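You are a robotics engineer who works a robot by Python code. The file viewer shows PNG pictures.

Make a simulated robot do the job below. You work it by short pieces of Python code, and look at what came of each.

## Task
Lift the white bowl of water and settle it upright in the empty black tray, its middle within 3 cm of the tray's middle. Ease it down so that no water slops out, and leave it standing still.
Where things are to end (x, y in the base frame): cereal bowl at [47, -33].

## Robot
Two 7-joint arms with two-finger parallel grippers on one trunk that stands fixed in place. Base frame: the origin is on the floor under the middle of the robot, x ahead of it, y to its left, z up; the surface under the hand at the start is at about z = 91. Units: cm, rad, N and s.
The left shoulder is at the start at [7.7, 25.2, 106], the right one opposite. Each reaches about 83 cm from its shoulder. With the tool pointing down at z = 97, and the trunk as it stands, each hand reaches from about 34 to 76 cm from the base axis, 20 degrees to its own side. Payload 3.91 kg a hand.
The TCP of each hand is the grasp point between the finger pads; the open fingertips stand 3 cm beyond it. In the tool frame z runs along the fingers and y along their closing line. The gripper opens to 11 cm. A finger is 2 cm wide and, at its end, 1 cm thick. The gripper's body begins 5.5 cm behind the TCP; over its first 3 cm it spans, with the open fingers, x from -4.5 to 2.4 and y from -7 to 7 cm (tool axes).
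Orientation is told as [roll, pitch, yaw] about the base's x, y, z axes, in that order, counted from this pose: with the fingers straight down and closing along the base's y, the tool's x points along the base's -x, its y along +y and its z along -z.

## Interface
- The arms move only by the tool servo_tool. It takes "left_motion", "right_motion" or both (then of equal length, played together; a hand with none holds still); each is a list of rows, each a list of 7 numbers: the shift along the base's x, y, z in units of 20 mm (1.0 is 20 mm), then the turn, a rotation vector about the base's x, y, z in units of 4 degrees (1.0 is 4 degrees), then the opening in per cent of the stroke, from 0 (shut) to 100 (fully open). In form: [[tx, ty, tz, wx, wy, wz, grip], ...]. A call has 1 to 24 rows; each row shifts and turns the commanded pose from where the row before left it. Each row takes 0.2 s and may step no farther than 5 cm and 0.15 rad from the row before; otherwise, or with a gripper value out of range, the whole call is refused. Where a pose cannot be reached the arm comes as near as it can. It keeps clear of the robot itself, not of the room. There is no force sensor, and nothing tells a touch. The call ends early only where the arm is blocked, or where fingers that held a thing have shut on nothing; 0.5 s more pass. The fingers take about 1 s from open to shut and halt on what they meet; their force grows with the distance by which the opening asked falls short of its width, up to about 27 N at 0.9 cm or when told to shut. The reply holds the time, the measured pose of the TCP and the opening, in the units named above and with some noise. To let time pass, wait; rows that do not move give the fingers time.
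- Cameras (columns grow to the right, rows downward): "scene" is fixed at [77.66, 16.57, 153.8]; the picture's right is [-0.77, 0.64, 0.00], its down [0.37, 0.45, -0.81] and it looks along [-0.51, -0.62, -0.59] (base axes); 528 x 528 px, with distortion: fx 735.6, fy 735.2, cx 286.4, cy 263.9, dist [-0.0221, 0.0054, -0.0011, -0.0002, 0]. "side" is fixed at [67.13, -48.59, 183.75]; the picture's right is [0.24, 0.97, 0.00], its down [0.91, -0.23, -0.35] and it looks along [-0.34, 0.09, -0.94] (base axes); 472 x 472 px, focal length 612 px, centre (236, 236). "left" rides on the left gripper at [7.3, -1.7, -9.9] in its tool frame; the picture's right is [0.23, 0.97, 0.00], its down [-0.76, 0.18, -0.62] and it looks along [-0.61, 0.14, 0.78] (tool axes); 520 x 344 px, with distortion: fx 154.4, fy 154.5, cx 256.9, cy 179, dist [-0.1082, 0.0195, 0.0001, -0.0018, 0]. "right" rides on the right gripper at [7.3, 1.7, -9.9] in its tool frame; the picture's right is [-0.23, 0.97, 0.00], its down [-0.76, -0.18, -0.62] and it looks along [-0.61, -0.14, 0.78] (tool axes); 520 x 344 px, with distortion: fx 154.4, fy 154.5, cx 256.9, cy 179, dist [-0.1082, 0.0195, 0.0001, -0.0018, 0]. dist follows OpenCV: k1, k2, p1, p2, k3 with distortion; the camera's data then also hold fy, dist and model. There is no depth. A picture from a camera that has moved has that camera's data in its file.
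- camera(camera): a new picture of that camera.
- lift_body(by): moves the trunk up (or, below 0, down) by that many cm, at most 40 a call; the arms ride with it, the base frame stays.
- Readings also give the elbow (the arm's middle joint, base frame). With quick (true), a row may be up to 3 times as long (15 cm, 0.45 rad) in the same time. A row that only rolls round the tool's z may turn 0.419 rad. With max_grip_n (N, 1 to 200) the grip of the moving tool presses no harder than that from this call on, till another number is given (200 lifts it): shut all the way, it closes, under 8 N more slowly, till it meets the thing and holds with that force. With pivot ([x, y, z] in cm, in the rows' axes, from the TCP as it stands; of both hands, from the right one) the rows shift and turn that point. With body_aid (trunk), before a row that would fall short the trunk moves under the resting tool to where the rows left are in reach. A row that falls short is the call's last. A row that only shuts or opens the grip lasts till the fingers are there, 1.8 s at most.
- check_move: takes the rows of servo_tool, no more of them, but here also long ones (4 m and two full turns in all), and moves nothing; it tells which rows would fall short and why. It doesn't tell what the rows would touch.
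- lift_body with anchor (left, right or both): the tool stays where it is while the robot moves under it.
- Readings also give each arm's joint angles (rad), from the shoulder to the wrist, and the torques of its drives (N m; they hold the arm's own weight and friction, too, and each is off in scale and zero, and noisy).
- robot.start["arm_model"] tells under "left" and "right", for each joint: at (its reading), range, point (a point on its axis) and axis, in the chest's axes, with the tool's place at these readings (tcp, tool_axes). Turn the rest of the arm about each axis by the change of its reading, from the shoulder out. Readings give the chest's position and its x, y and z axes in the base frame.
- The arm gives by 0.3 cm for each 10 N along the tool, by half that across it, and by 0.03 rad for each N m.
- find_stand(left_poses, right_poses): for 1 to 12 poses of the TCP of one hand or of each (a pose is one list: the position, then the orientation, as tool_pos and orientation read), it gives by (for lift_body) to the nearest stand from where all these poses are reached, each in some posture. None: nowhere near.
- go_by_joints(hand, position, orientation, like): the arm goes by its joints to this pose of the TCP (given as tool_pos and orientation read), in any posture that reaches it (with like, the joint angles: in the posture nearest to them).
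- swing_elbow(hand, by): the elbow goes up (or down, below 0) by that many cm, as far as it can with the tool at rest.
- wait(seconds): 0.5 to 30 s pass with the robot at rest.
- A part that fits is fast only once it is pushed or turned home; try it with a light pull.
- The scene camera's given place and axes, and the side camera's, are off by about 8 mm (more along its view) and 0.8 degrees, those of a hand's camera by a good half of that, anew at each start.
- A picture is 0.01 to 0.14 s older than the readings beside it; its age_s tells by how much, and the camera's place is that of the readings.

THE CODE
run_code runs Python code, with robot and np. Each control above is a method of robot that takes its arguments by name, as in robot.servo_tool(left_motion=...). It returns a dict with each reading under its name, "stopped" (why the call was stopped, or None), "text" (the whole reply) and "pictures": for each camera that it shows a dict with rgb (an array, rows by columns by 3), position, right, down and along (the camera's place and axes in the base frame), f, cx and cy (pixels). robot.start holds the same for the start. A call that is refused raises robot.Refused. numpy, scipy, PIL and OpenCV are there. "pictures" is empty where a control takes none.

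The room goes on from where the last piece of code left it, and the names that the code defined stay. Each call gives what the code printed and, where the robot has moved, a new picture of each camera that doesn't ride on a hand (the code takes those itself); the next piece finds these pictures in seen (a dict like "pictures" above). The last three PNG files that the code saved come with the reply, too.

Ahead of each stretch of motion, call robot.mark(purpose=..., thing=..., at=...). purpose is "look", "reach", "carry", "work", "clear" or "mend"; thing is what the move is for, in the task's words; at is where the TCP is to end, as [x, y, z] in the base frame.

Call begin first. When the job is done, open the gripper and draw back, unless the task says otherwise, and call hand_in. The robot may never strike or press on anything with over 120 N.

Request:
begin()

```text
The code runs in /workdir/runs/start0.
clock: 0.0
left_tool_pos: [43.22, -1.79, 116.53]
left_orientation: [0.002, -0.001, 0.0]
left_gripper_width: 11.0
left_joint angles: [2.587, 0.077, -1.216, 1.363, -1.171, 2.011, -1.682]
left_joint torques: [16.12, 1.8, 5.51, -1.7, 0.12, 0.04, -0.03]
left_elbow: [37.5, 24.99, 121.47]
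right_tool_pos: [35.98, -47.8, 115.81]
right_orientation: [-0.002, 0.0, -0.001]
right_gripper_width: 11.02
right_joint angles: [0.73, 2.11, 0.267, 1.721, 2.196, -1.876, 0.279]
right_joint torques: [5.42, 13.26, 6.68, -3.3, 0.07, -0.06, -0.06]
right_elbow: [7.68, -53.59, 123.89]
trunk travel left (down, up): [-32.2, 19.2]
chest position: [6.02, 0.11, 107.04]
chest axes: [[0.8443, 0.0, -0.5359], [0.0, 1.0, 0.0], [0.5359, 0.0, 0.8443]]
at 0 s; pictures: scene, side
```

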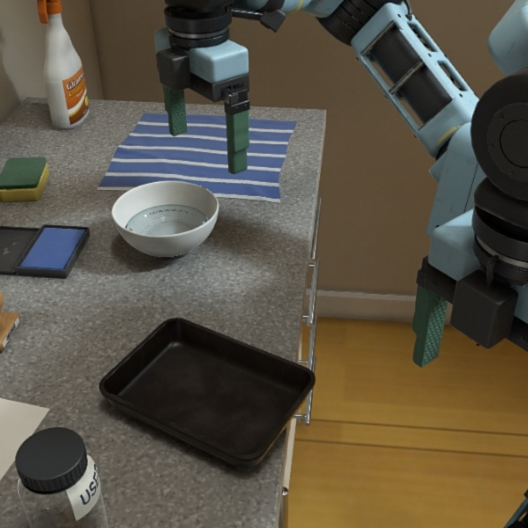

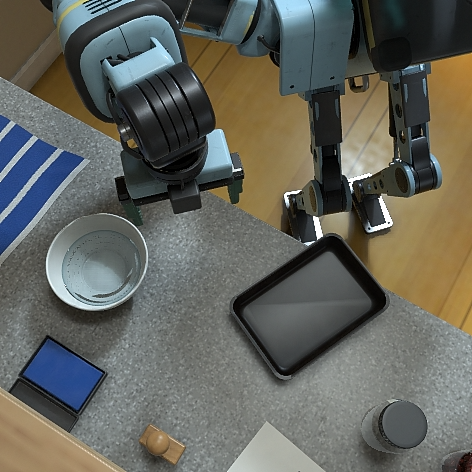

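```python
import cv2, json
from PIL import Image
print(robot.start.keys())
print(robot.start['text'])
for k,v in robot.start['pictures'].items():
    print(k,{a:b for a,b in v.items() if a!='rgb'})
print(robot.start['arm_model'])
P={}
for c in ['scene','side','right','left']:
    r=robot.camera(camera=c)
    P[c]=r['pictures'][c]
    print(c,{a:b for a,b in P[c].items() if a!='rgb'})
for c in ['scene','side','right']:
    im=P[c]['rgb']
    Image.fromarray(cv2.resize(im,None,fx=2,fy=2,interpolation=cv2.INTER_CUBIC)).save(f'{c}0.png')
```

```text
dict_keys(['stopped', 'text', 'clock', 'left_tool_pos', 'left_orientation', 'left_gripper_width', 'left_joint angles', 'left_joint torques', 'left_elbow', 'right_tool_pos', 'right_orientation', 'right_gripper_width', 'right_joint angles', 'right_joint torques', 'right_elbow', 'trunk travel left (down, up)', 'chest position', 'chest axes', 'pictures', 'arm_model'])
clock: 0.0
left_tool_pos: [43.22, -1.79, 116.53]
left_orientation: [0.002, -0.001, 0.0]
left_gripper_width: 11.0
left_joint angles: [2.587, 0.077, -1.216, 1.363, -1.171, 2.011, -1.682]
left_joint torques: [16.12, 1.8, 5.51, -1.7, 0.12, 0.04, -0.03]
left_elbow: [37.5, 24.99, 121.47]
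right_tool_pos: [35.98, -47.8, 115.81]
right_orientation: [-0.002, 0.0, -0.001]
right_gripper_width: 11.02
right_joint angles: [0.73, 2.11, 0.267, 1.721, 2.196, -1.876, 0.279]
right_joint torques: [5.42, 13.26, 6.68, -3.3, 0.07, -0.06, -0.06]
right_elbow: [7.68, -53.59, 123.89]
trunk travel left (down, up): [-32.2, 19.2]
chest position: [6.02, 0.11, 107.04]
chest axes: [[0.8443, 0.0, -0.5359], [0.0, 1.0, 0.0], [0.5359, 0.0, 0.8443]]
scene {'position': array([ 77.66,  16.57, 153.8 ]), 'right': array([-0.7721,  0.6355,  0.    ]), 'down': array([ 0.3736,  0.4539, -0.809 ]), 'along': array([-0.5141, -0.6246, -0.5879]), 'f': 735.6, 'cx': 286.4, 'cy': 263.9, 'fy': 735.2, 'dist': array([-0.0221,  0.0054, -0.0011, -0.0002,  0.    ]), 'model': 'radial', 'age_s': 0.076}
right {'position': array([ 28.6 , -46.03, 125.86]), 'right': array([2.267e-01, 9.740e-01, 7.000e-04]), 'down': array([ 0.7607, -0.1775,  0.6243]), 'along': array([ 0.6083, -0.141 , -0.7812]), 'f': 154.4, 'cx': 256.9, 'cy': 179.0, 'fy': 154.5, 'dist': array([-1.082e-01,  1.950e-02,  1.000e-04, -1.800e-03,  0.000e+00]), 'model': 'radial', 'age_s': 0.107}
left {'position': array([ 35.83,  -3.49, 126.49]), 'right': array([-2.295e-01,  9.733e-01,  5.000e-04]), 'down': array([0.7612, 0.1792, 0.6232]), 'along': array([ 0.6065,  0.1434, -0.7821]), 'f': 154.4, 'cx': 256.9, 'cy': 179.0, 'fy': 154.5, 'dist': array([-1.082e-01,  1.950e-02,  1.000e-04, -1.800e-03,  0.000e+00]), 'model': 'radial', 'age_s': 0.081}
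side {'position': array([ 67.13, -48.59, 183.75]), 'right': array([0.245 , 0.9695, 0.    ]), 'down': array([ 0.9071, -0.2292, -0.353 ]), 'along': array([-0.3422,  0.0865, -0.9356]), 'f': 612.4, 'cx': 236.0, 'cy': 236.0, 'age_s': 0.083}
{'left': {'at': [2.58588, 0.07732, -1.21649, 1.3631, -1.17024, 2.0101, -1.68302], 'range': [[-1.15192, 2.96706], [-0.40143, 2.56563], [-2.56563, 2.56563], [0.03491, 2.51327], [-2.86234, 2.86234], [-2.00713, 2.00713], [-3.00197, 3.00197]], 'point': [[2.0, 18.2, 0.0], [2.0, 25.2, 0.0], [7.25, 25.97, 8.46], [18.73, 24.97, 28.92], [19.03, 16.94, 35.33], [16.06, -1.84, 43.98], [19.01, -1.85, 39.34]], 'axis': [[0.0, -1.0, 0.0], [-0.8496, 0.0, 0.5275], [-0.5259, -0.0773, -0.847], [0.8109, -0.3459, -0.4719], [0.1425, 0.899, -0.4141], [0.8388, 0.1124, 0.5327], [-0.5362, 0.0007, 0.8441]], 'slides': [False, False, False, False, False, False, False], 'tcp': [26.24, -1.86, 27.94], 'tool_axes': [[-0.8441, -0.0004, -0.5362], [0.0, 1.0, -0.0008], [0.5362, -0.0007, -0.8441]]}, 'right': {'at': [0.73007, 2.1094, 0.26773, 1.72037, 2.19493, -1.8771, 0.27838], 'range': [[-1.15192, 2.96706], [-0.40143, 2.56563], [-2.56563, 2.56563], [0.03491, 2.51327], [-2.86234, 2.86234], [-2.00713, 2.00713], [-3.00197, 3.00197]], 'point': [[2.0, -18.2, 0.0], [2.0, -25.2, 0.0], [-1.42, -33.77, 3.82], [-7.68, -53.36, 15.16], [-2.43, -53.27, 23.99], [10.35, -47.79, 39.58], [13.3, -47.79, 34.94]], 'axis': [[0.0, -1.0, 0.0], [-0.7451, 0.0, -0.6669], [-0.3421, -0.8584, 0.3823], [-0.7492, 0.4947, 0.4404], [0.6118, 0.2622, 0.7463], [0.232, -0.9615, 0.1476], [0.5366, -0.0001, -0.8438]], 'slides': [False, False, False, False, False, False, False], 'tcp': [20.54, -47.79, 23.55], 'tool_axes': [[-0.8438, -0.0002, -0.5366], [-0.0001, 1.0, -0.0002], [0.5366, -0.0001, -0.8438]]}}
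scene {'position': array([ 77.66,  16.57, 153.8 ]), 'right': array([-0.7721,  0.6355,  0.    ]), 'down': array([ 0.3736,  0.4539, -0.809 ]), 'along': array([-0.5141, -0.6246, -0.5879]), 'f': 735.6, 'cx': 286.4, 'cy': 263.9, 'fy': 735.2, 'dist': array([-0.0221,  0.0054, -0.0011, -0.0002,  0.    ]), 'model': 'radial', 'age_s': 0.076}
side {'position': array([ 67.13, -48.59, 183.75]), 'right': array([0.245 , 0.9695, 0.    ]), 'down': array([ 0.9071, -0.2292, -0.353 ]), 'along': array([-0.3422,  0.0865, -0.9356]), 'f': 612.4, 'cx': 236.0, 'cy': 236.0, 'age_s': 0.083}
right {'position': array([ 28.6 , -46.03, 125.86]), 'right': array([2.267e-01, 9.740e-01, 7.000e-04]), 'down': array([ 0.7607, -0.1775,  0.6243]), 'along': array([ 0.6083, -0.141 , -0.7812]), 'f': 154.4, 'cx': 256.9, 'cy': 179.0, 'fy': 154.5, 'dist': array([-1.082e-01,  1.950e-02,  1.000e-04, -1.800e-03,  0.000e+00]), 'model': 'radial', 'age_s': 0.107}
left {'position': array([ 35.83,  -3.49, 126.49]), 'right': array([-2.295e-01,  9.733e-01,  5.000e-04]), 'down': array([0.7612, 0.1792, 0.6232]), 'along': array([ 0.6065,  0.1434, -0.7821]), 'f': 154.4, 'cx': 256.9, 'cy': 179.0, 'fy': 154.5, 'dist': array([-1.082e-01,  1.950e-02,  1.000e-04, -1.800e-03,  0.000e+00]), 'model': 'radial', 'age_s': 0.081}
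at 0 s; pictures: scene0.png, side0.png, right0.png
```

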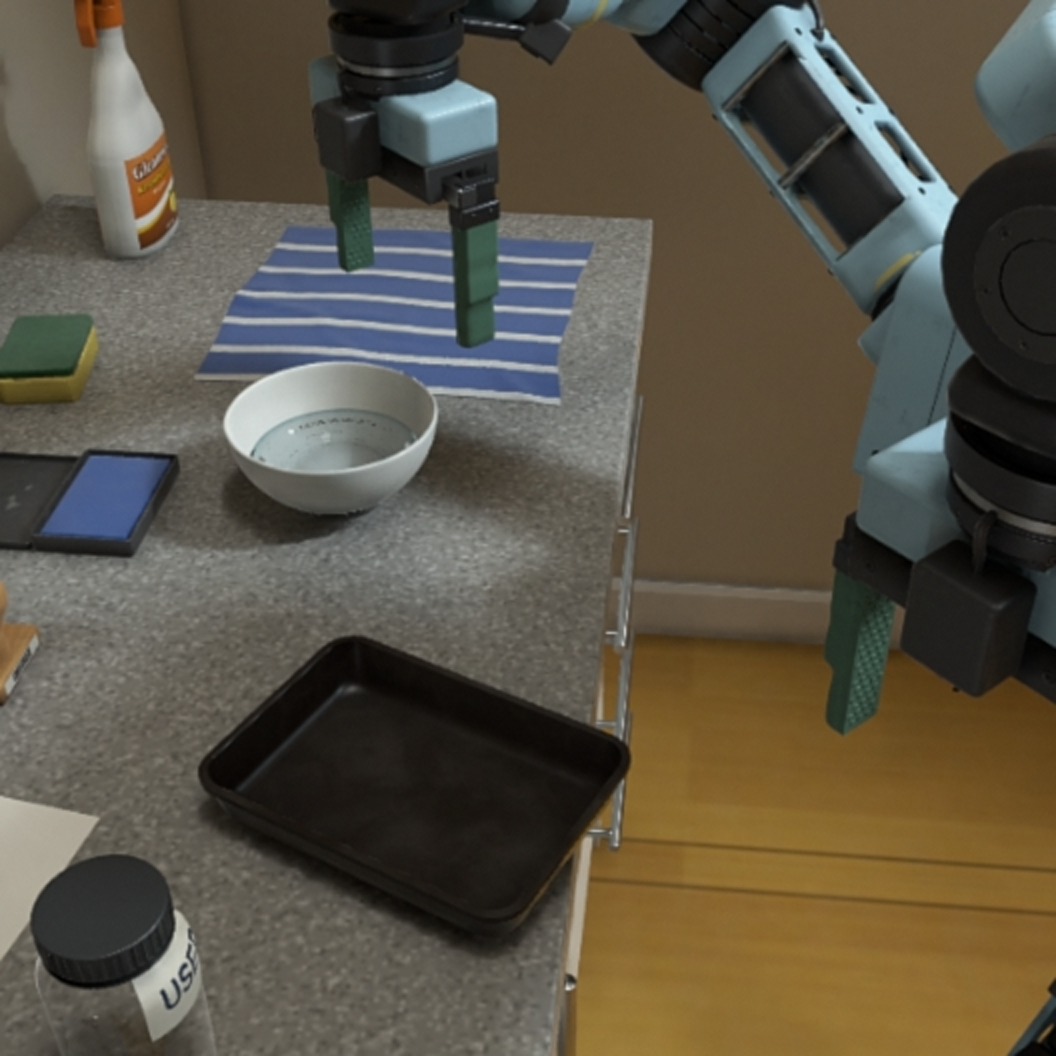

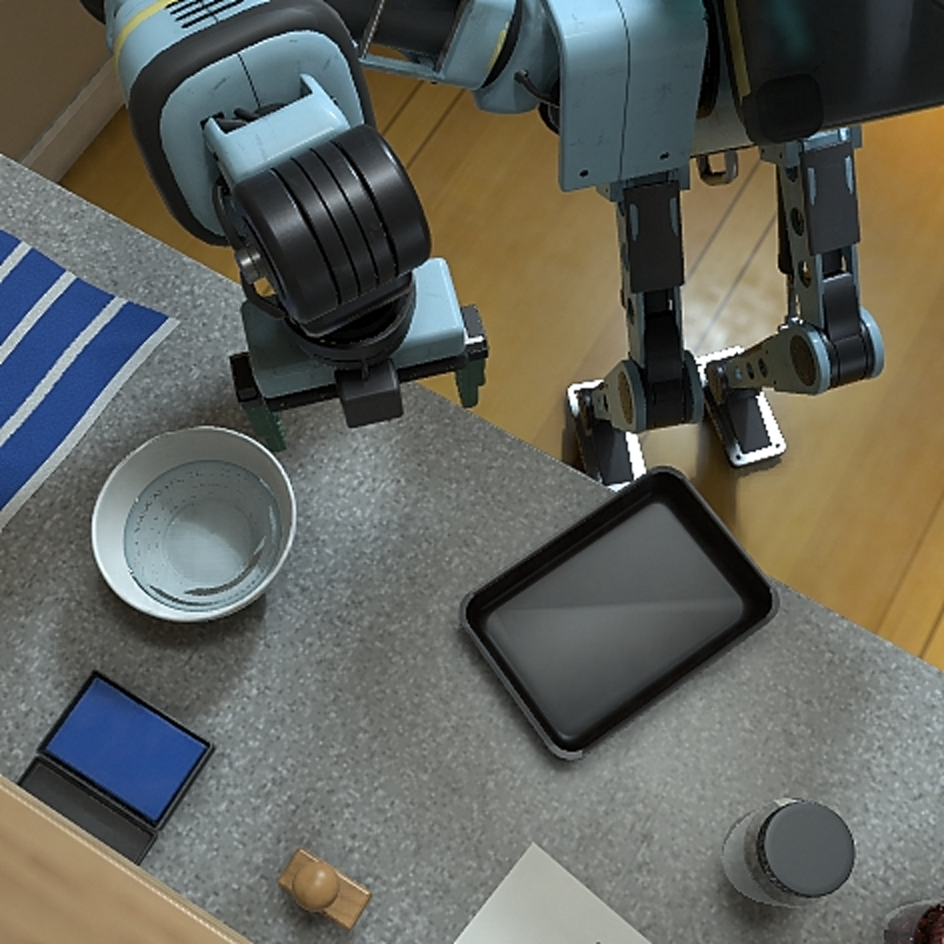

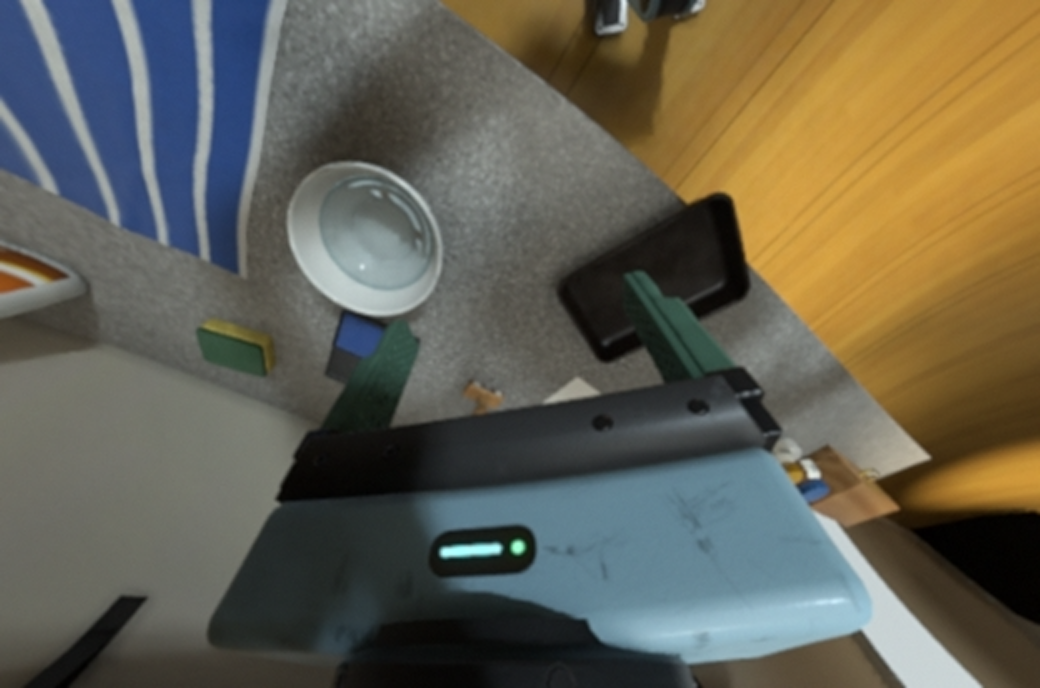

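```python
def K(p):
    return np.array([[p['f'],0,p['cx']],[0,p.get('fy',p['f']),p['cy']],[0,0,1.]])
def D(p): return np.array(p.get('dist',np.zeros(5)),float)
def Rm(p): return np.array([p['right'],p['down'],p['along']])
def proj(p,X):
    X=np.atleast_2d(np.array(X,float))
    c=(X-p['position'])@Rm(p).T
    uv,_=cv2.projectPoints(c,np.zeros(3),np.zeros(3),K(p),D(p))
    return uv.reshape(-1,2)
def ray(p,uv):
    uv=np.array(uv,float).reshape(-1,1,2)
    n=cv2.undistortPointsIter(uv,K(p),D(p),None,None,(3,100,1e-9)).reshape(-1,2)
    d=np.c_[n,np.ones(len(n))]@Rm(p)
    return d/np.linalg.norm(d,axis=1)[:,None]
def onz(p,uv,z):
    d=ray(p,uv); t=(z-p['position'][2])/d[:,2]
    return p['position']+d*t[:,None]
def tri(obs):
    A=np.zeros((3,3));b=np.zeros(3)
    for p,uv in obs:
        d=ray(p,uv)[0];M=np.eye(3)-np.outer(d,d);A+=M;b+=M@p['position']
    X=np.linalg.solve(A,b)
    return X,[np.round(proj(p,X)[0]-uv,1) for p,uv in obs]
def crop(p,x0,y0,x1,y1,s,name,pts=None,grid=10):
    im=cv2.resize(p['rgb'][y0:y1,x0:x1],None,fx=s,fy=s,interpolation=cv2.INTER_CUBIC).copy()
    if grid:
        for x in range((x0//grid+1)*grid,x1,grid):
            X=int((x-x0+.5)*s);cv2.line(im,(X,0),(X,8),(255,255,0),1);cv2.putText(im,str(x),(X-12,20),0,0.38,(255,255,0),1)
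        for y in range((y0//grid+1)*grid,y1,grid):
            Y=int((y-y0+.5)*s);cv2.line(im,(0,Y),(8,Y),(255,255,0),1);cv2.putText(im,str(y),(10,Y+4),0,0.38,(255,255,0),1)
    if pts is not None:
        for u,v in pts:
            cv2.circle(im,(int((u-x0+.5)*s),int((v-y0+.5)*s)),1,(255,0,0),-1)
    Image.fromarray(im).save(name)
crop(P['scene'],100,165,230,275,8,'a.png')
crop(P['side'],35,200,160,325,8,'b.png')
crop(P['right'],135,70,235,170,10,'c.png')
```

```text
at 0 s; pictures: a.png, b.png, c.png
```

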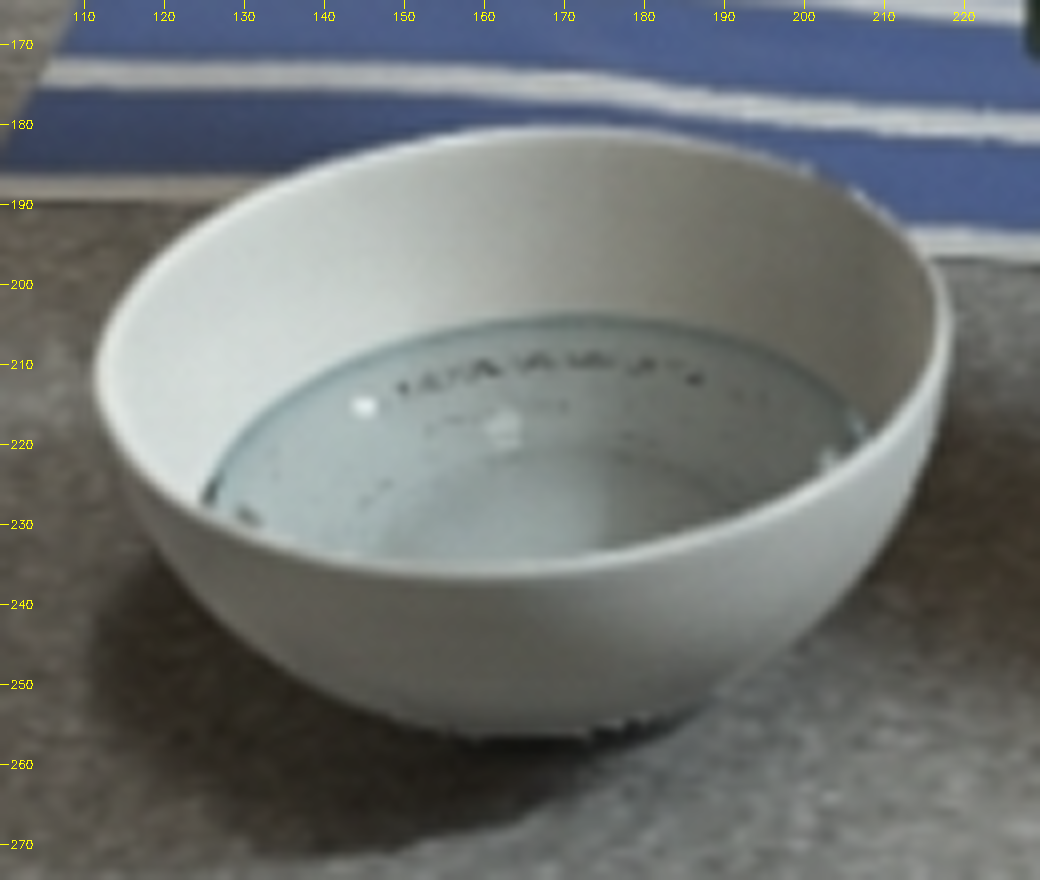

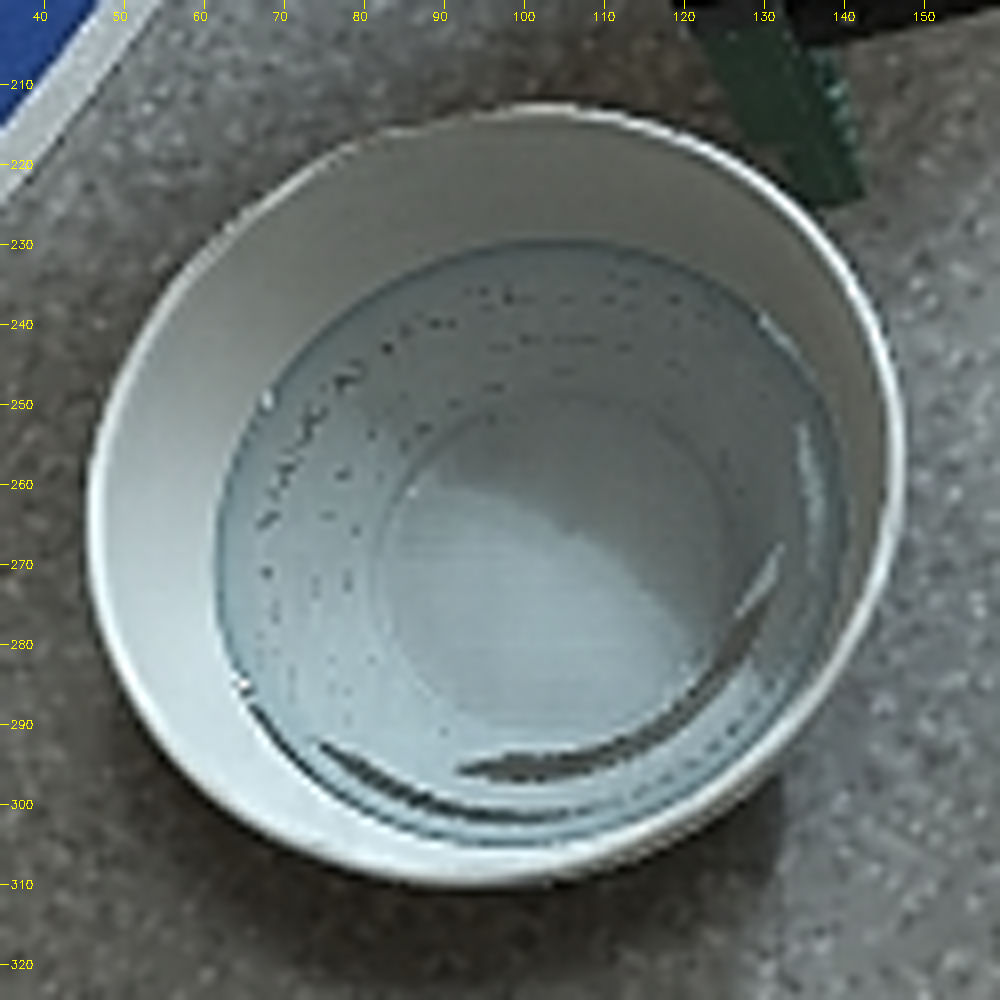

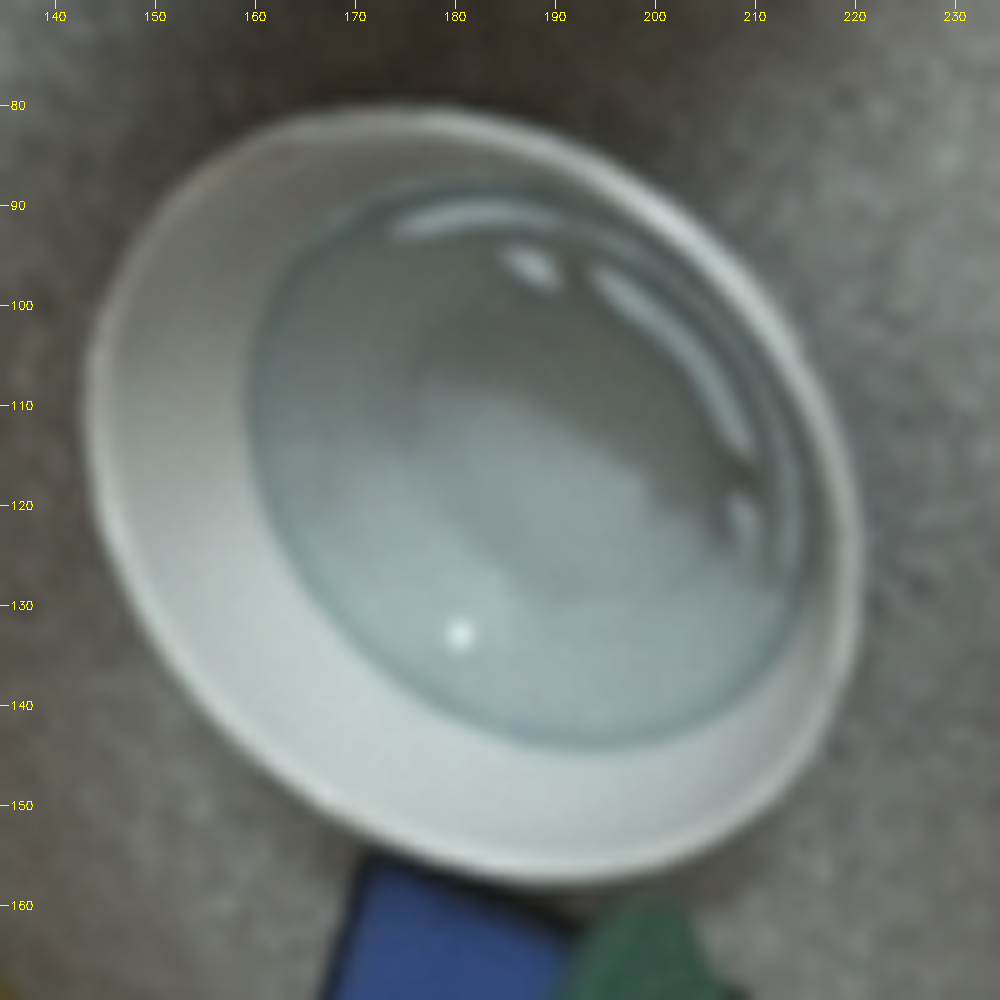

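```python
from scipy.optimize import least_squares
def un(pts,x0,y0,s): return np.array(pts,float)/s-.5+[x0,y0]
rim={'scene':un([(94,372),(115,300),(180,230),(270,182),(400,142),(560,124),(700,135),(820,172),(910,232),(951,310),(930,395),(850,470),(740,525),(620,563),(480,579),(340,568),(220,531),(125,455)],100,165,8),
'side':un([(86,510),(105,395),(165,280),(250,197),(350,140),(450,112),(550,102),(660,118),(760,168),(850,265),(895,370),(907,470),(885,590),(820,700),(720,800),(600,868),(480,887),(350,872),(230,815),(140,715),(97,610)],35,200,8),
'right':un([(84,400),(105,285),(170,185),(280,118),(400,103),(520,122),(640,182),(750,280),(830,410),(863,550),(845,690),(780,795),(680,862),(550,885),(420,862),(290,795),(180,685),(108,545)],135,70,10)}
wat={'scene':un([(205,490),(250,420),(330,367),(440,328),(580,315),(700,328),(800,368),(860,425)],100,165,8),
'side':un([(216,560),(240,450),(310,345),(420,272),(560,241),(680,265),(780,335),(843,460),(830,610),(760,730),(640,818),(510,845),(380,822),(280,750),(230,660)],35,200,8),
'right':un([(246,390),(275,275),(350,210),(480,180),(805,520),(785,635),(710,720),(590,750),(460,720),(345,635),(272,520)],135,70,10)}
def res(x,obs):
    out=[]
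    for c,uv in obs.items():
        X=onz(P[c],uv,x[2]); out+=list(np.hypot(X[:,0]-x[0],X[:,1]-x[1])-x[3])
    return np.array(out)
for name,o in [('rim',rim),('wat',wat)]:
    s=least_squares(res,[35,-60,97,7.5],args=(o,));print(name,s.x,np.std(s.fun))
    for c in o:
        for z in [93,94,95,96,97,98]:
            s=least_squares(lambda x:res([x[0],x[1],z,x[2]],{c:o[c]}),[35,-60,7.5]);print(' ',c,z,np.round(s.x,2),round(np.std(s.fun),3))
crop(P['scene'],90,305,325,480,4,'a.png',grid=20)
crop(P['side'],220,222,400,390,6,'b.png')
Image.fromarray(cv2.resize(P['left']['rgb'],None,fx=2,fy=2,interpolation=cv2.INTER_CUBIC)).save('c.png')
```

```text
rim [ 34.77192036 -61.23206543  99.98966452   7.27919596] 0.5800803157493722
  scene 93 [ 29.53 -72.06   8.43] 0.087
  scene 94 [ 30.32 -70.6    8.3 ] 0.085
  scene 95 [ 31.11 -69.15   8.16] 0.084
  scene 96 [ 31.9  -67.69   8.02] 0.082
  scene 97 [ 32.69 -66.23   7.88] 0.081
  scene 98 [ 33.48 -64.77   7.74] 0.079
  side 93 [ 32.43 -62.27   8.03] 0.061
  side 94 [ 32.81 -62.12   7.95] 0.06
  side 95 [ 33.2  -61.97   7.86] 0.06
  side 96 [ 33.58 -61.82   7.77] 0.059
  side 97 [ 33.96 -61.67   7.68] 0.058
  side 98 [ 34.34 -61.52   7.59] 0.058
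  right 93 [ 35.48 -64.41   8.65] 0.083
  right 94 [ 35.27 -63.85   8.38] 0.08
  right 95 [ 35.06 -63.29   8.12] 0.078
  right 96 [ 34.85 -62.73   7.86] 0.075
  right 97 [ 34.64 -62.17   7.59] 0.073
  right 98 [ 34.43 -61.61   7.33] 0.07
wat [ 34.76345675 -61.32687806  96.84632274   5.74742795] 0.5674614210620065
  scene 93 [ 32.22 -67.23   6.3 ] 0.032
  scene 94 [ 32.96 -65.85   6.2 ] 0.032
  scene 95 [ 33.71 -64.47   6.09] 0.031
  scene 96 [ 34.46 -63.1    5.99] 0.031
  scene 97 [ 35.21 -61.72   5.89] 0.03
  scene 98 [ 35.95 -60.34   5.78] 0.03
  side 93 [ 33.72 -61.8    6.14] 0.041
  side 94 [ 34.09 -61.65   6.07] 0.04
  side 95 [ 34.45 -61.51   6.01] 0.04
  side 96 [ 34.82 -61.36   5.94] 0.039
  side 97 [ 35.19 -61.22   5.87] 0.039
  side 98 [ 35.56 -61.07   5.8 ] 0.038
  right 93 [ 34.72 -62.67   6.08] 0.067
  right 94 [ 34.54 -62.16   5.89] 0.065
  right 95 [ 34.35 -61.65   5.71] 0.063
  right 96 [ 34.17 -61.15   5.52] 0.061
  right 97 [ 33.98 -60.64   5.34] 0.059
  right 98 [ 33.79 -60.14   5.15] 0.057
at 0 s; pictures: a.png, b.png, c.png
```

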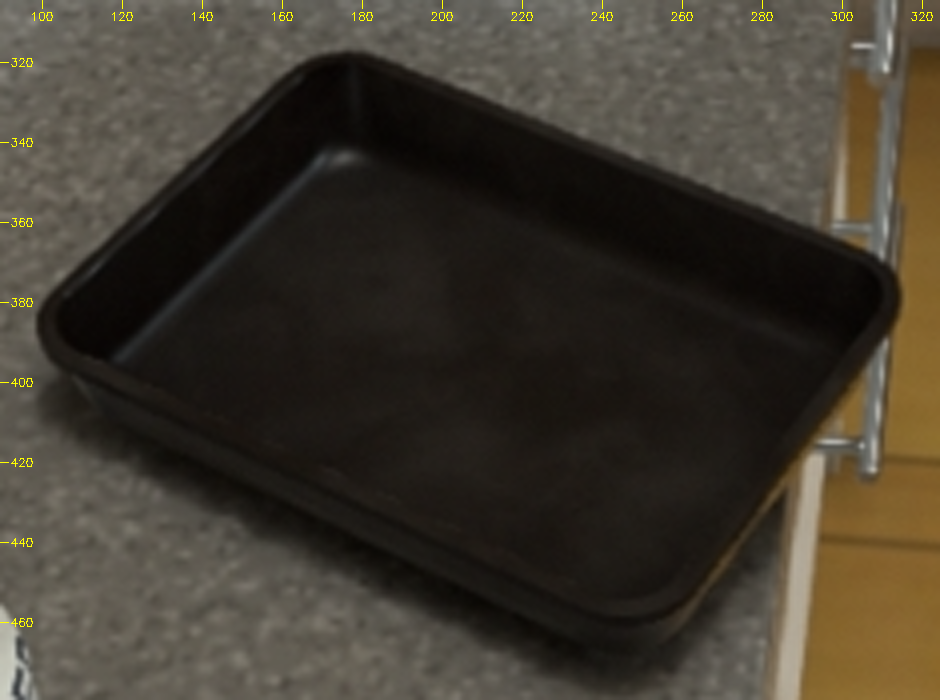

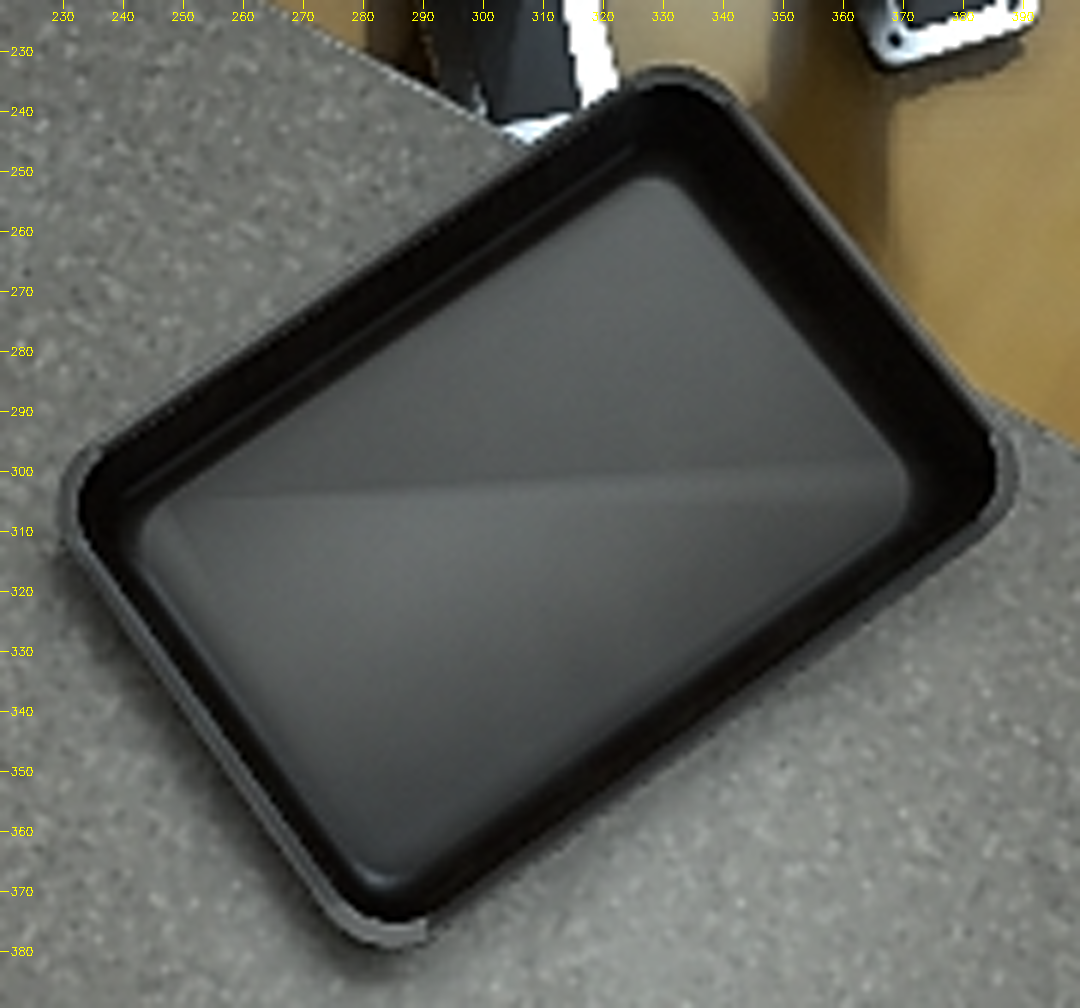

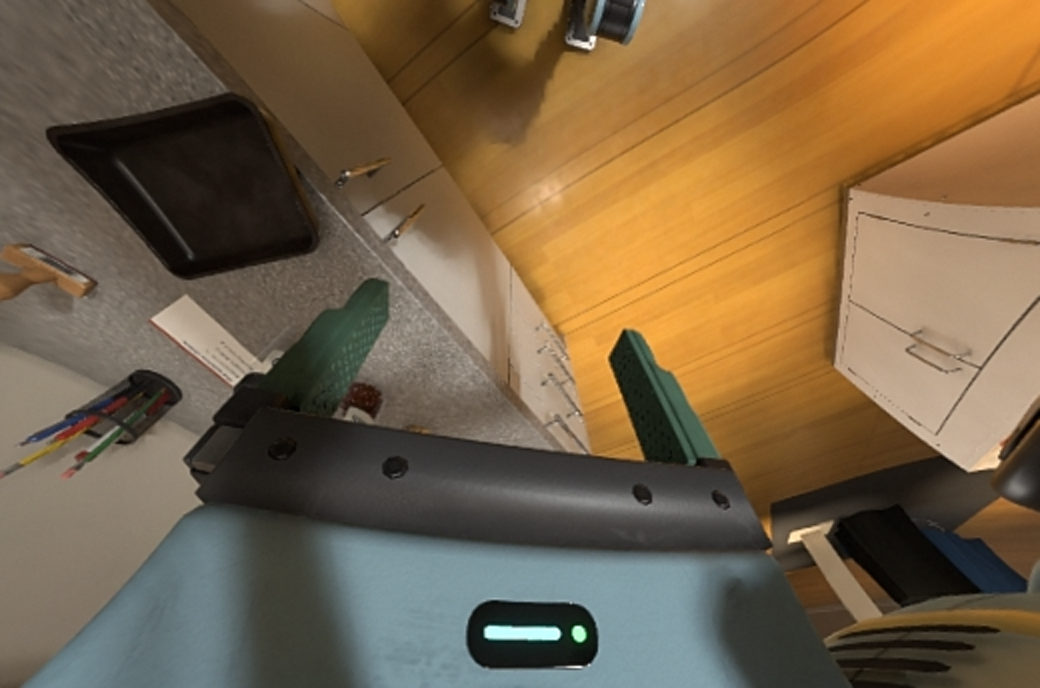

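```python
def tips(tcp,R=np.diag([-1,1,-1.]),w=11):
    pts=[]
    for s in (-1,1):
        for x in (-1,1):
            for y in (w/2,w/2+1):
                pts.append(np.array(tcp)+R@np.array([x,s*y,3]))
    return np.array(pts)
tR=tips(robot.start['right_tool_pos']);tL=tips(robot.start['left_tool_pos'])
def crop2(p,x0,y0,x1,y1,s,pts=None,grid=10):
    crop(p,x0,y0,x1,y1,s,'/tmp/t.png',pts,grid);return np.array(Image.open('/tmp/t.png'))
a=crop2(P['scene'],155,100,205,150,10,proj(P['scene'],tR))
b=crop2(P['scene'],215,135,265,185,10,proj(P['scene'],tR))
c=crop2(P['scene'],400,325,450,375,10,proj(P['scene'],tL))
d=crop2(P['side'],105,185,155,235,10,proj(P['side'],tR))
e=crop2(P['side'],210,165,260,215,10,proj(P['side'],tR))
Image.fromarray(np.vstack([np.hstack([a,b,c]),np.hstack([d,e,e*0])])).save('a.png')
a=crop2(P['right'],175,140,225,190,10,proj(P['right'],tR))
b=crop2(P['right'],300,120,350,170,10,proj(P['right'],tR))
c=crop2(P['left'],160,125,210,175,10,proj(P['left'],tL))
d=crop2(P['left'],295,150,345,200,10,proj(P['left'],tL))
Image.fromarray(np.vstack([np.hstack([a,b]),np.hstack([c,d])])).save('b.png')
crop(P['right'],270,85,385,190,9,'c.png')
```

```text
at 0 s; pictures: t.png, b.png, c.png
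```

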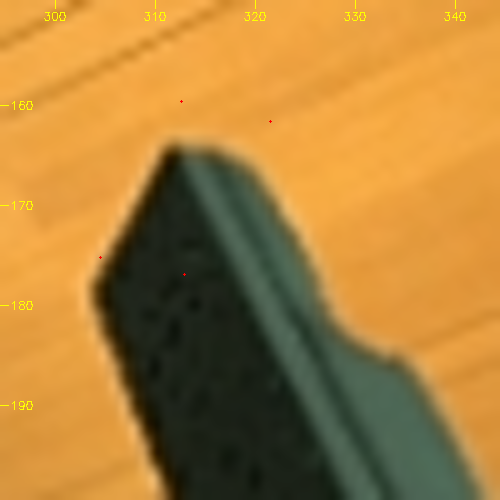

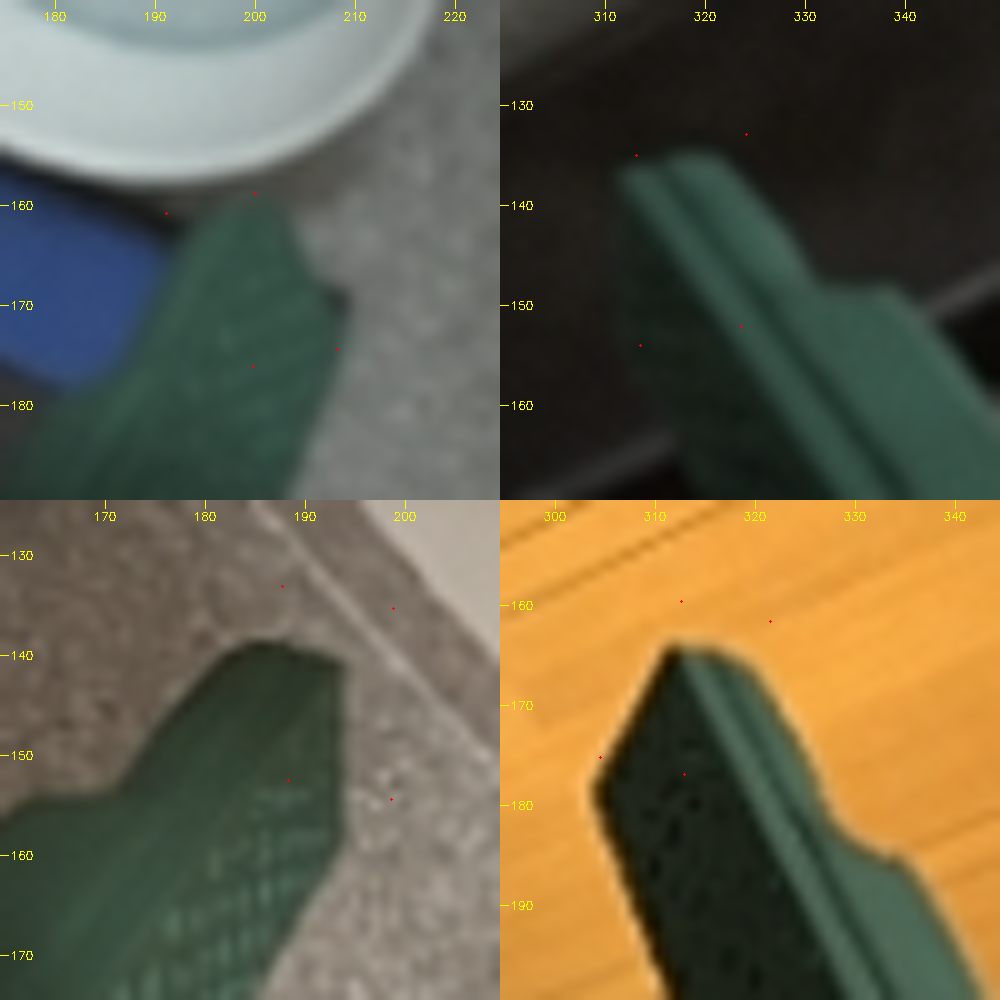

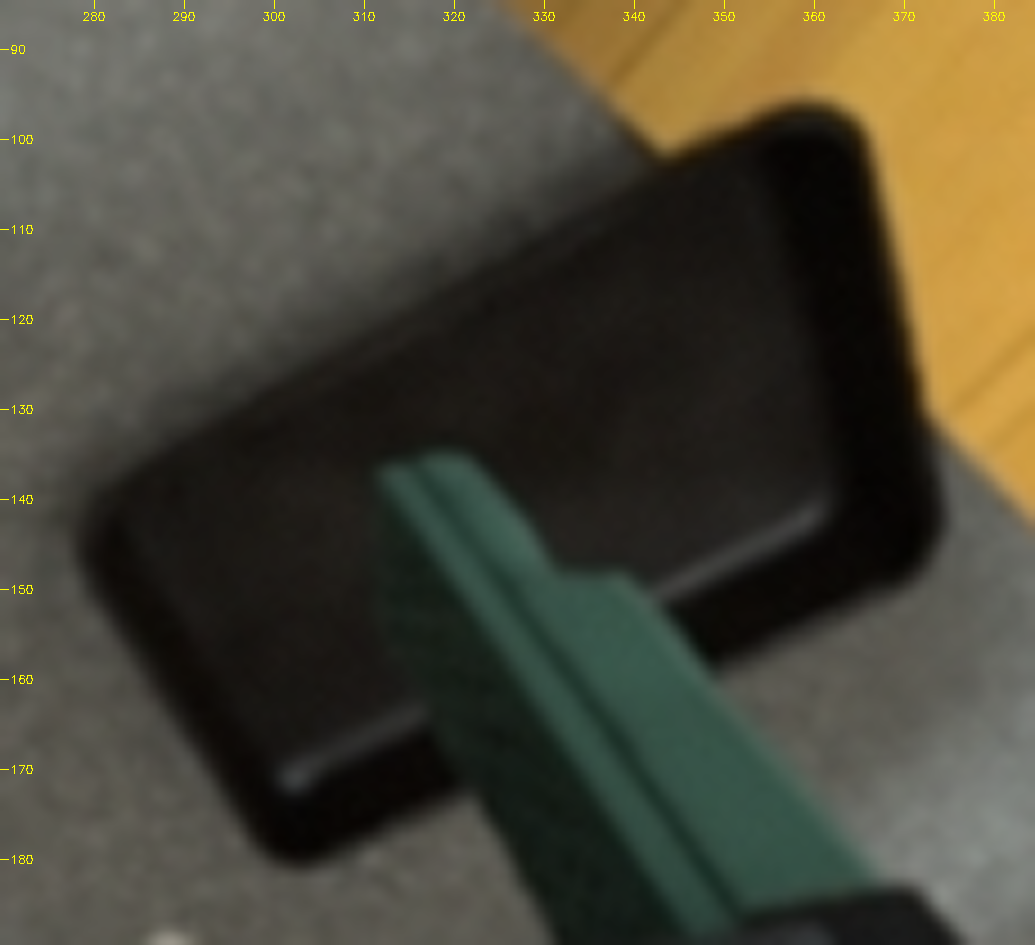

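```python
def cr(p,x0,y0,x1,y1,s,pts=None,grid=10,rad=2,gamma=1):
    im=cv2.resize(p['rgb'][y0:y1,x0:x1],None,fx=s,fy=s,interpolation=cv2.INTER_CUBIC).copy()
    if gamma!=1: im=(255*(im/255.)**gamma).astype(np.uint8)
    if grid:
        for x in range((x0//grid+1)*grid,x1,grid):
            X=int((x-x0+.5)*s);cv2.line(im,(X,0),(X,8),(255,255,0),1);cv2.putText(im,str(x),(X-12,20),0,0.38,(255,255,0),1)
        for y in range((y0//grid+1)*grid,y1,grid):
            Y=int((y-y0+.5)*s);cv2.line(im,(0,Y),(8,Y),(255,255,0),1);cv2.putText(im,str(y),(10,Y+4),0,0.38,(255,255,0),1)
    if pts is not None:
        for u,v in pts:
            if abs(u)<5000 and abs(v)<5000: cv2.circle(im,(int((u-x0+.5)*s),int((v-y0+.5)*s)),rad,(255,0,0),-1)
    return im
def sv(im,n): Image.fromarray(im).save(n)
a=cr(P['scene'],155,100,205,150,10,proj(P['scene'],tR))
b=cr(P['scene'],215,135,265,185,10,proj(P['scene'],tR))
c=cr(P['scene'],400,325,450,375,10,proj(P['scene'],tL))
d=cr(P['side'],105,185,155,235,10,proj(P['side'],tR))
e=cr(P['side'],210,165,260,215,10,proj(P['side'],tR))
sv(np.vstack([np.hstack([a,b,c]),np.hstack([d,e,e*0])]),'a.png')
sv(cr(P['left'],0,30,180,210,6),'b.png')
for n,t in (('R',tR),('L',tL)):
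  for i,x in enumerate(t):
    print(n,i,x,*[(c,np.round(proj(P[c],x)[0],1)) for c in (['scene','side','right'] if n=='R' else ['scene','left'])])
```

```text
R 0 [ 36.98 -53.3  112.81] ('scene', array([178.6, 149.9])) ('side', array([140. , 226.1])) ('right', array([208.2, 174.5]))
R 1 [ 36.98 -54.3  112.81] ('scene', array([174.2, 147. ])) ('side', array([132.1, 228. ])) ('right', array([199.8, 176.2]))
R 2 [ 34.98 -53.3  112.81] ('scene', array([192.5, 145.1])) ('side', array([137. , 211.8])) ('right', array([200. , 158.8]))
R 3 [ 34.98 -54.3  112.81] ('scene', array([188. , 142.2])) ('side', array([129.2, 213.6])) ('right', array([191.1, 160.9]))
R 4 [ 36.98 -42.3  112.81] ('scene', array([232.4, 185.2])) ('side', array([225.8, 206.3])) ('right', array([313.5, 154. ]))
R 5 [ 36.98 -41.3  112.81] ('scene', array([237.8, 188.7])) ('side', array([233.5, 204.5])) ('right', array([323.7, 152.1]))
R 6 [ 34.98 -42.3  112.81] ('scene', array([246.8, 179.5])) ('side', array([222. , 192.3])) ('right', array([313.2, 135. ]))
R 7 [ 34.98 -41.3  112.81] ('scene', array([252.2, 182.9])) ('side', array([229.6, 190.5])) ('right', array([324.2, 132.9]))
L 0 [ 44.22  -7.29 113.53] ('scene', array([426.7, 385.6])) ('left', array([198.6, 154.5]))
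L 1 [ 44.22  -8.29 113.53] ('scene', array([416.9, 378.4])) ('left', array([188.3, 152.5]))
L 2 [ 42.22  -7.29 113.53] ('scene', array([444.1, 373.8])) ('left', array([198.9, 135.3]))
L 3 [ 42.22  -8.29 113.53] ('scene', array([434.3, 366.8])) ('left', array([187.7, 133.2]))
L 4 [ 44.22   3.71 113.53] ('scene', array([550.4, 476.8])) ('left', array([304.5, 175.2]))
L 5 [ 44.22   4.71 113.53] ('scene', array([563.3, 486.3])) ('left', array([312.9, 177. ]))
L 6 [ 42.22   3.71 113.53] ('scene', array([567.6, 461.5])) ('left', array([312.7, 159.6]))
L 7 [ 42.22   4.71 113.53] ('scene', array([580.5, 470.6])) ('left', array([321.5, 161.7]))
at 0 s; pictures: a.png, b.png
```

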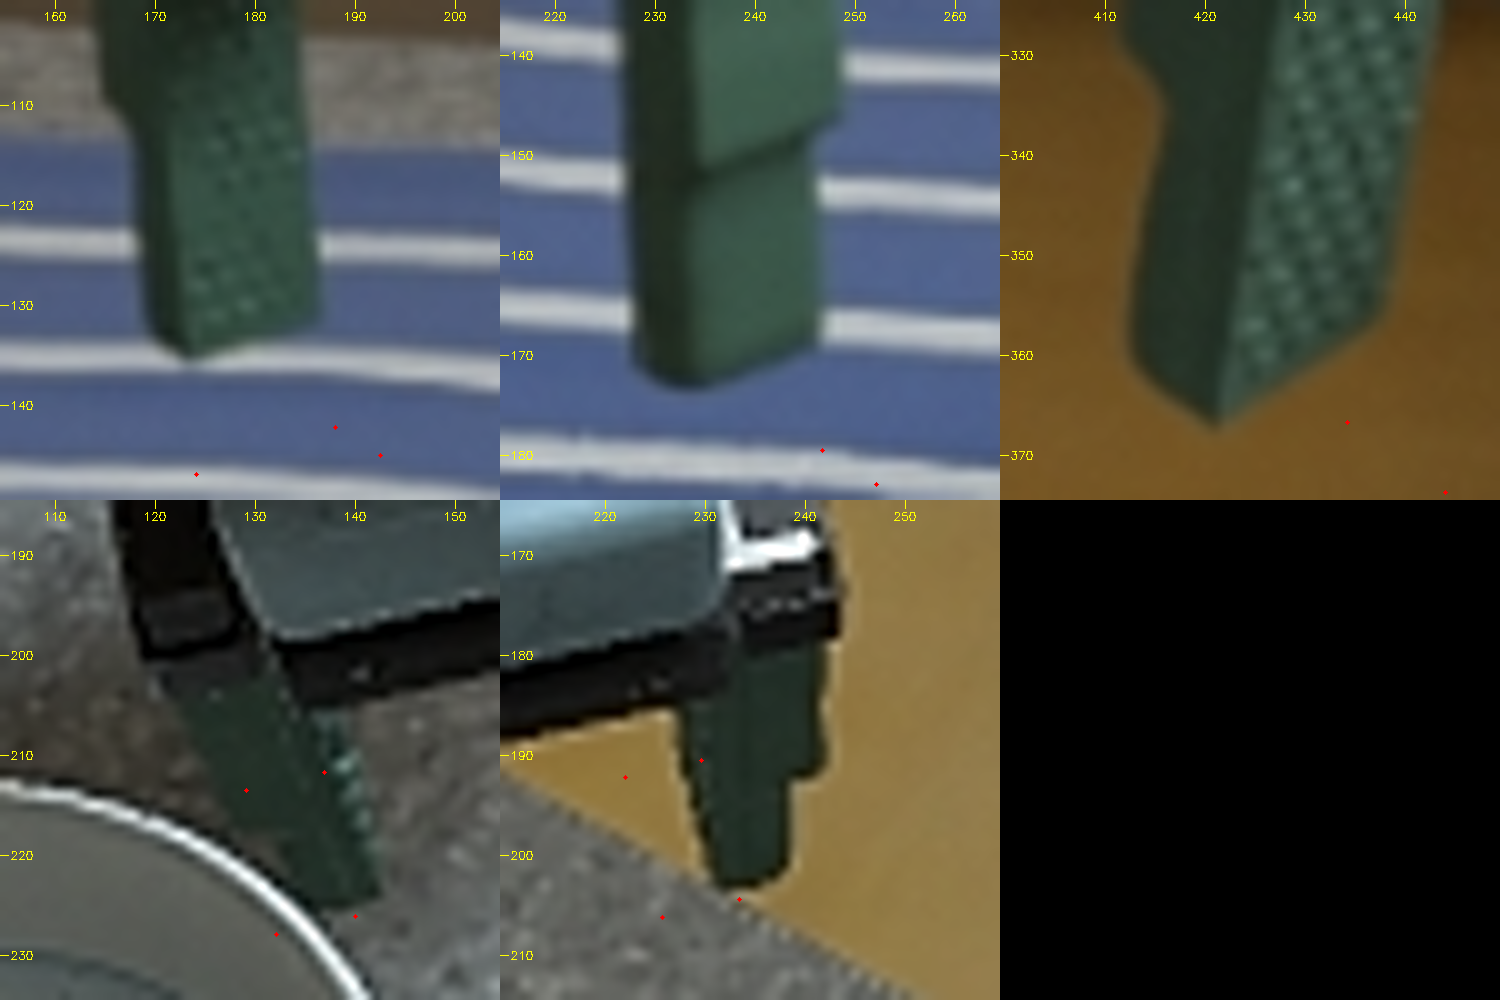

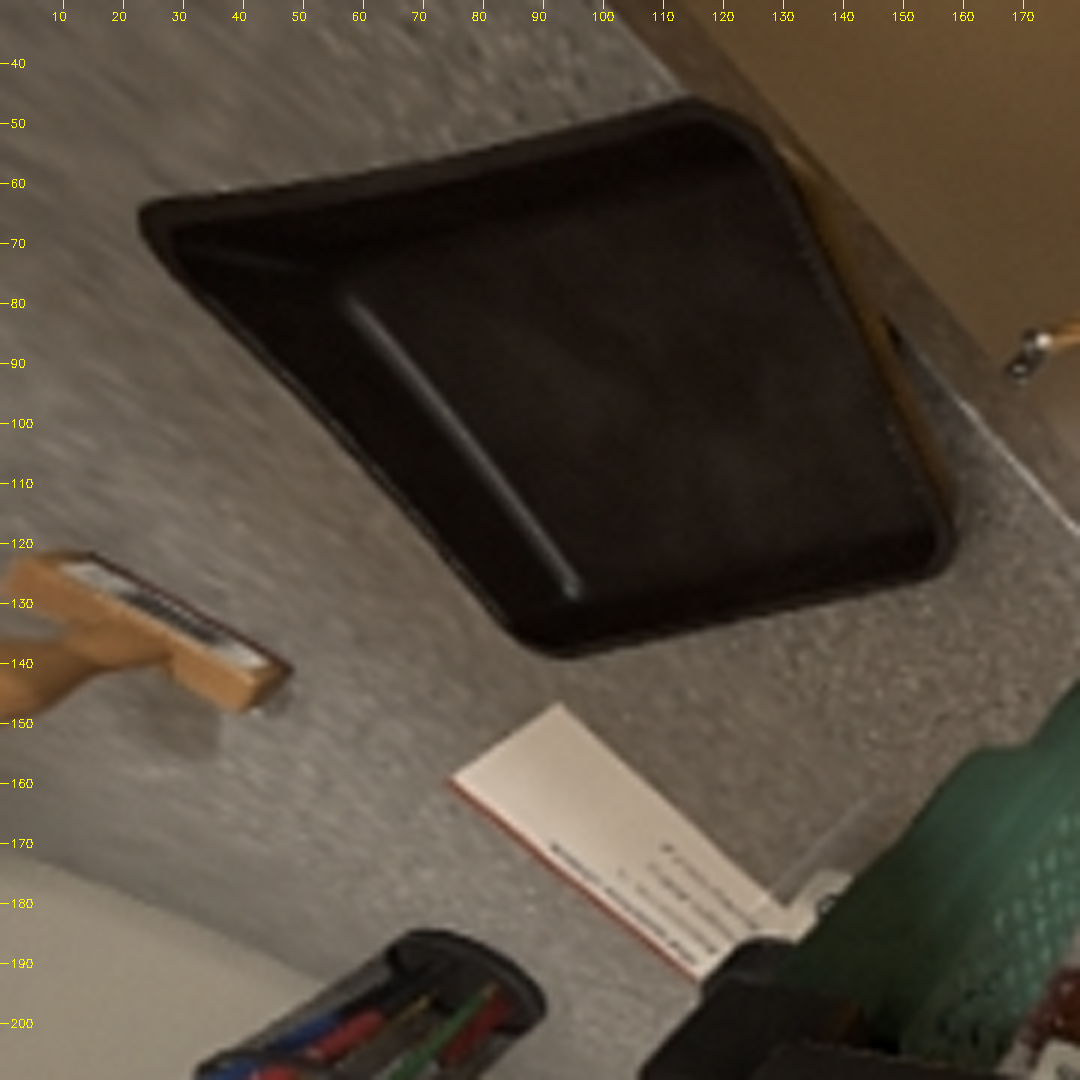

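```python
from scipy.spatial.transform import Rotation as Rot
def adj(p,d):
    q=dict(p);R=Rm(p)
    U,_,Vt=np.linalg.svd(R);R=U@Vt
    q['position']=p['position']+R.T@d[:3]
    R2=Rot.from_rotvec(d[3:]).as_matrix()@R
    q['right'],q['down'],q['along']=R2
    return q
tray={'scene':un([(37,322),(55,285),(150,198),(270,88),(305,60),(350,51),(400,63),(600,146),(800,228),(875,258),(900,295),(885,335),(800,455),(700,590),(665,614),(620,619),(570,605),(400,529),(200,436),(65,368)],90,305,4),
'side':un([(57,505),(80,452),(200,370),(400,237),(600,105),(670,64),(735,92),(850,228),(980,392),(1018,470),(990,530),(850,632),(650,778),(440,932),(390,948),(335,922),(200,738),(75,565)],220,222,6),
'right':un([(77,545),(100,497),(250,400),(450,283),(650,168),(760,115),(810,100),(865,135),(895,270),(925,420),(945,520),(915,580),(800,632),(730,665),(440,808),(350,850),(300,866),(250,840),(170,718),(95,595)],270,85,9),
'left':un([(138,218),(160,201),(300,180),(500,143),(660,103),(700,99),(760,137),(952,540),(930,578),(800,610),(650,643),(565,659),(510,636),(400,508),(280,380),(170,272)],0,30,6)}
tipobs=[('scene',tR[0],(173.3,135.8)),('scene',tR[2],(186.7,131.5)),('scene',tR[4],(227.7,170.8)),('scene',tR[5],(233,174.2)),('scene',tR[7],(247,169)),
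('scene',tL[0],(421.1,367.8)),('scene',tL[2],(438,356.2)),('scene',tL[1],(412,361)),
('side',tR[0],(142.9,224)),('side',tR[4],(230.5,203.8)),('side',tR[5],(238.5,202.3)),
('right',tR[6],(311,136.4)),('right',tR[4],(312,155)),('right',tR[2],(202,158.8)),
('left',tL[0],(194.3,159)),('left',tL[2],(194,140.5)),('left',tL[4],(303.5,178.5)),('left',tL[6],(311.5,163.5))]
a=cr(P['scene'],25,385,75,435,8);b=cr(P['side'],245,400,295,450,8);c=cr(P['right'],265,165,315,215,8)
d=cr(P['scene'],255,175,305,225,8);e=cr(P['side'],65,135,115,185,8);f=cr(P['right'],100,110,150,160,8)
g=cr(P['scene'],75,165,125,215,8);h=cr(P['scene'],45,215,95,265,8);i=cr(P['side'],75,350,125,400,8)
sv(np.vstack([np.hstack([a,b,c]),np.hstack([d,e,f]),np.hstack([g,h,i])]),'a.png')
```

```text
at 0 s; pictures: a.png
```

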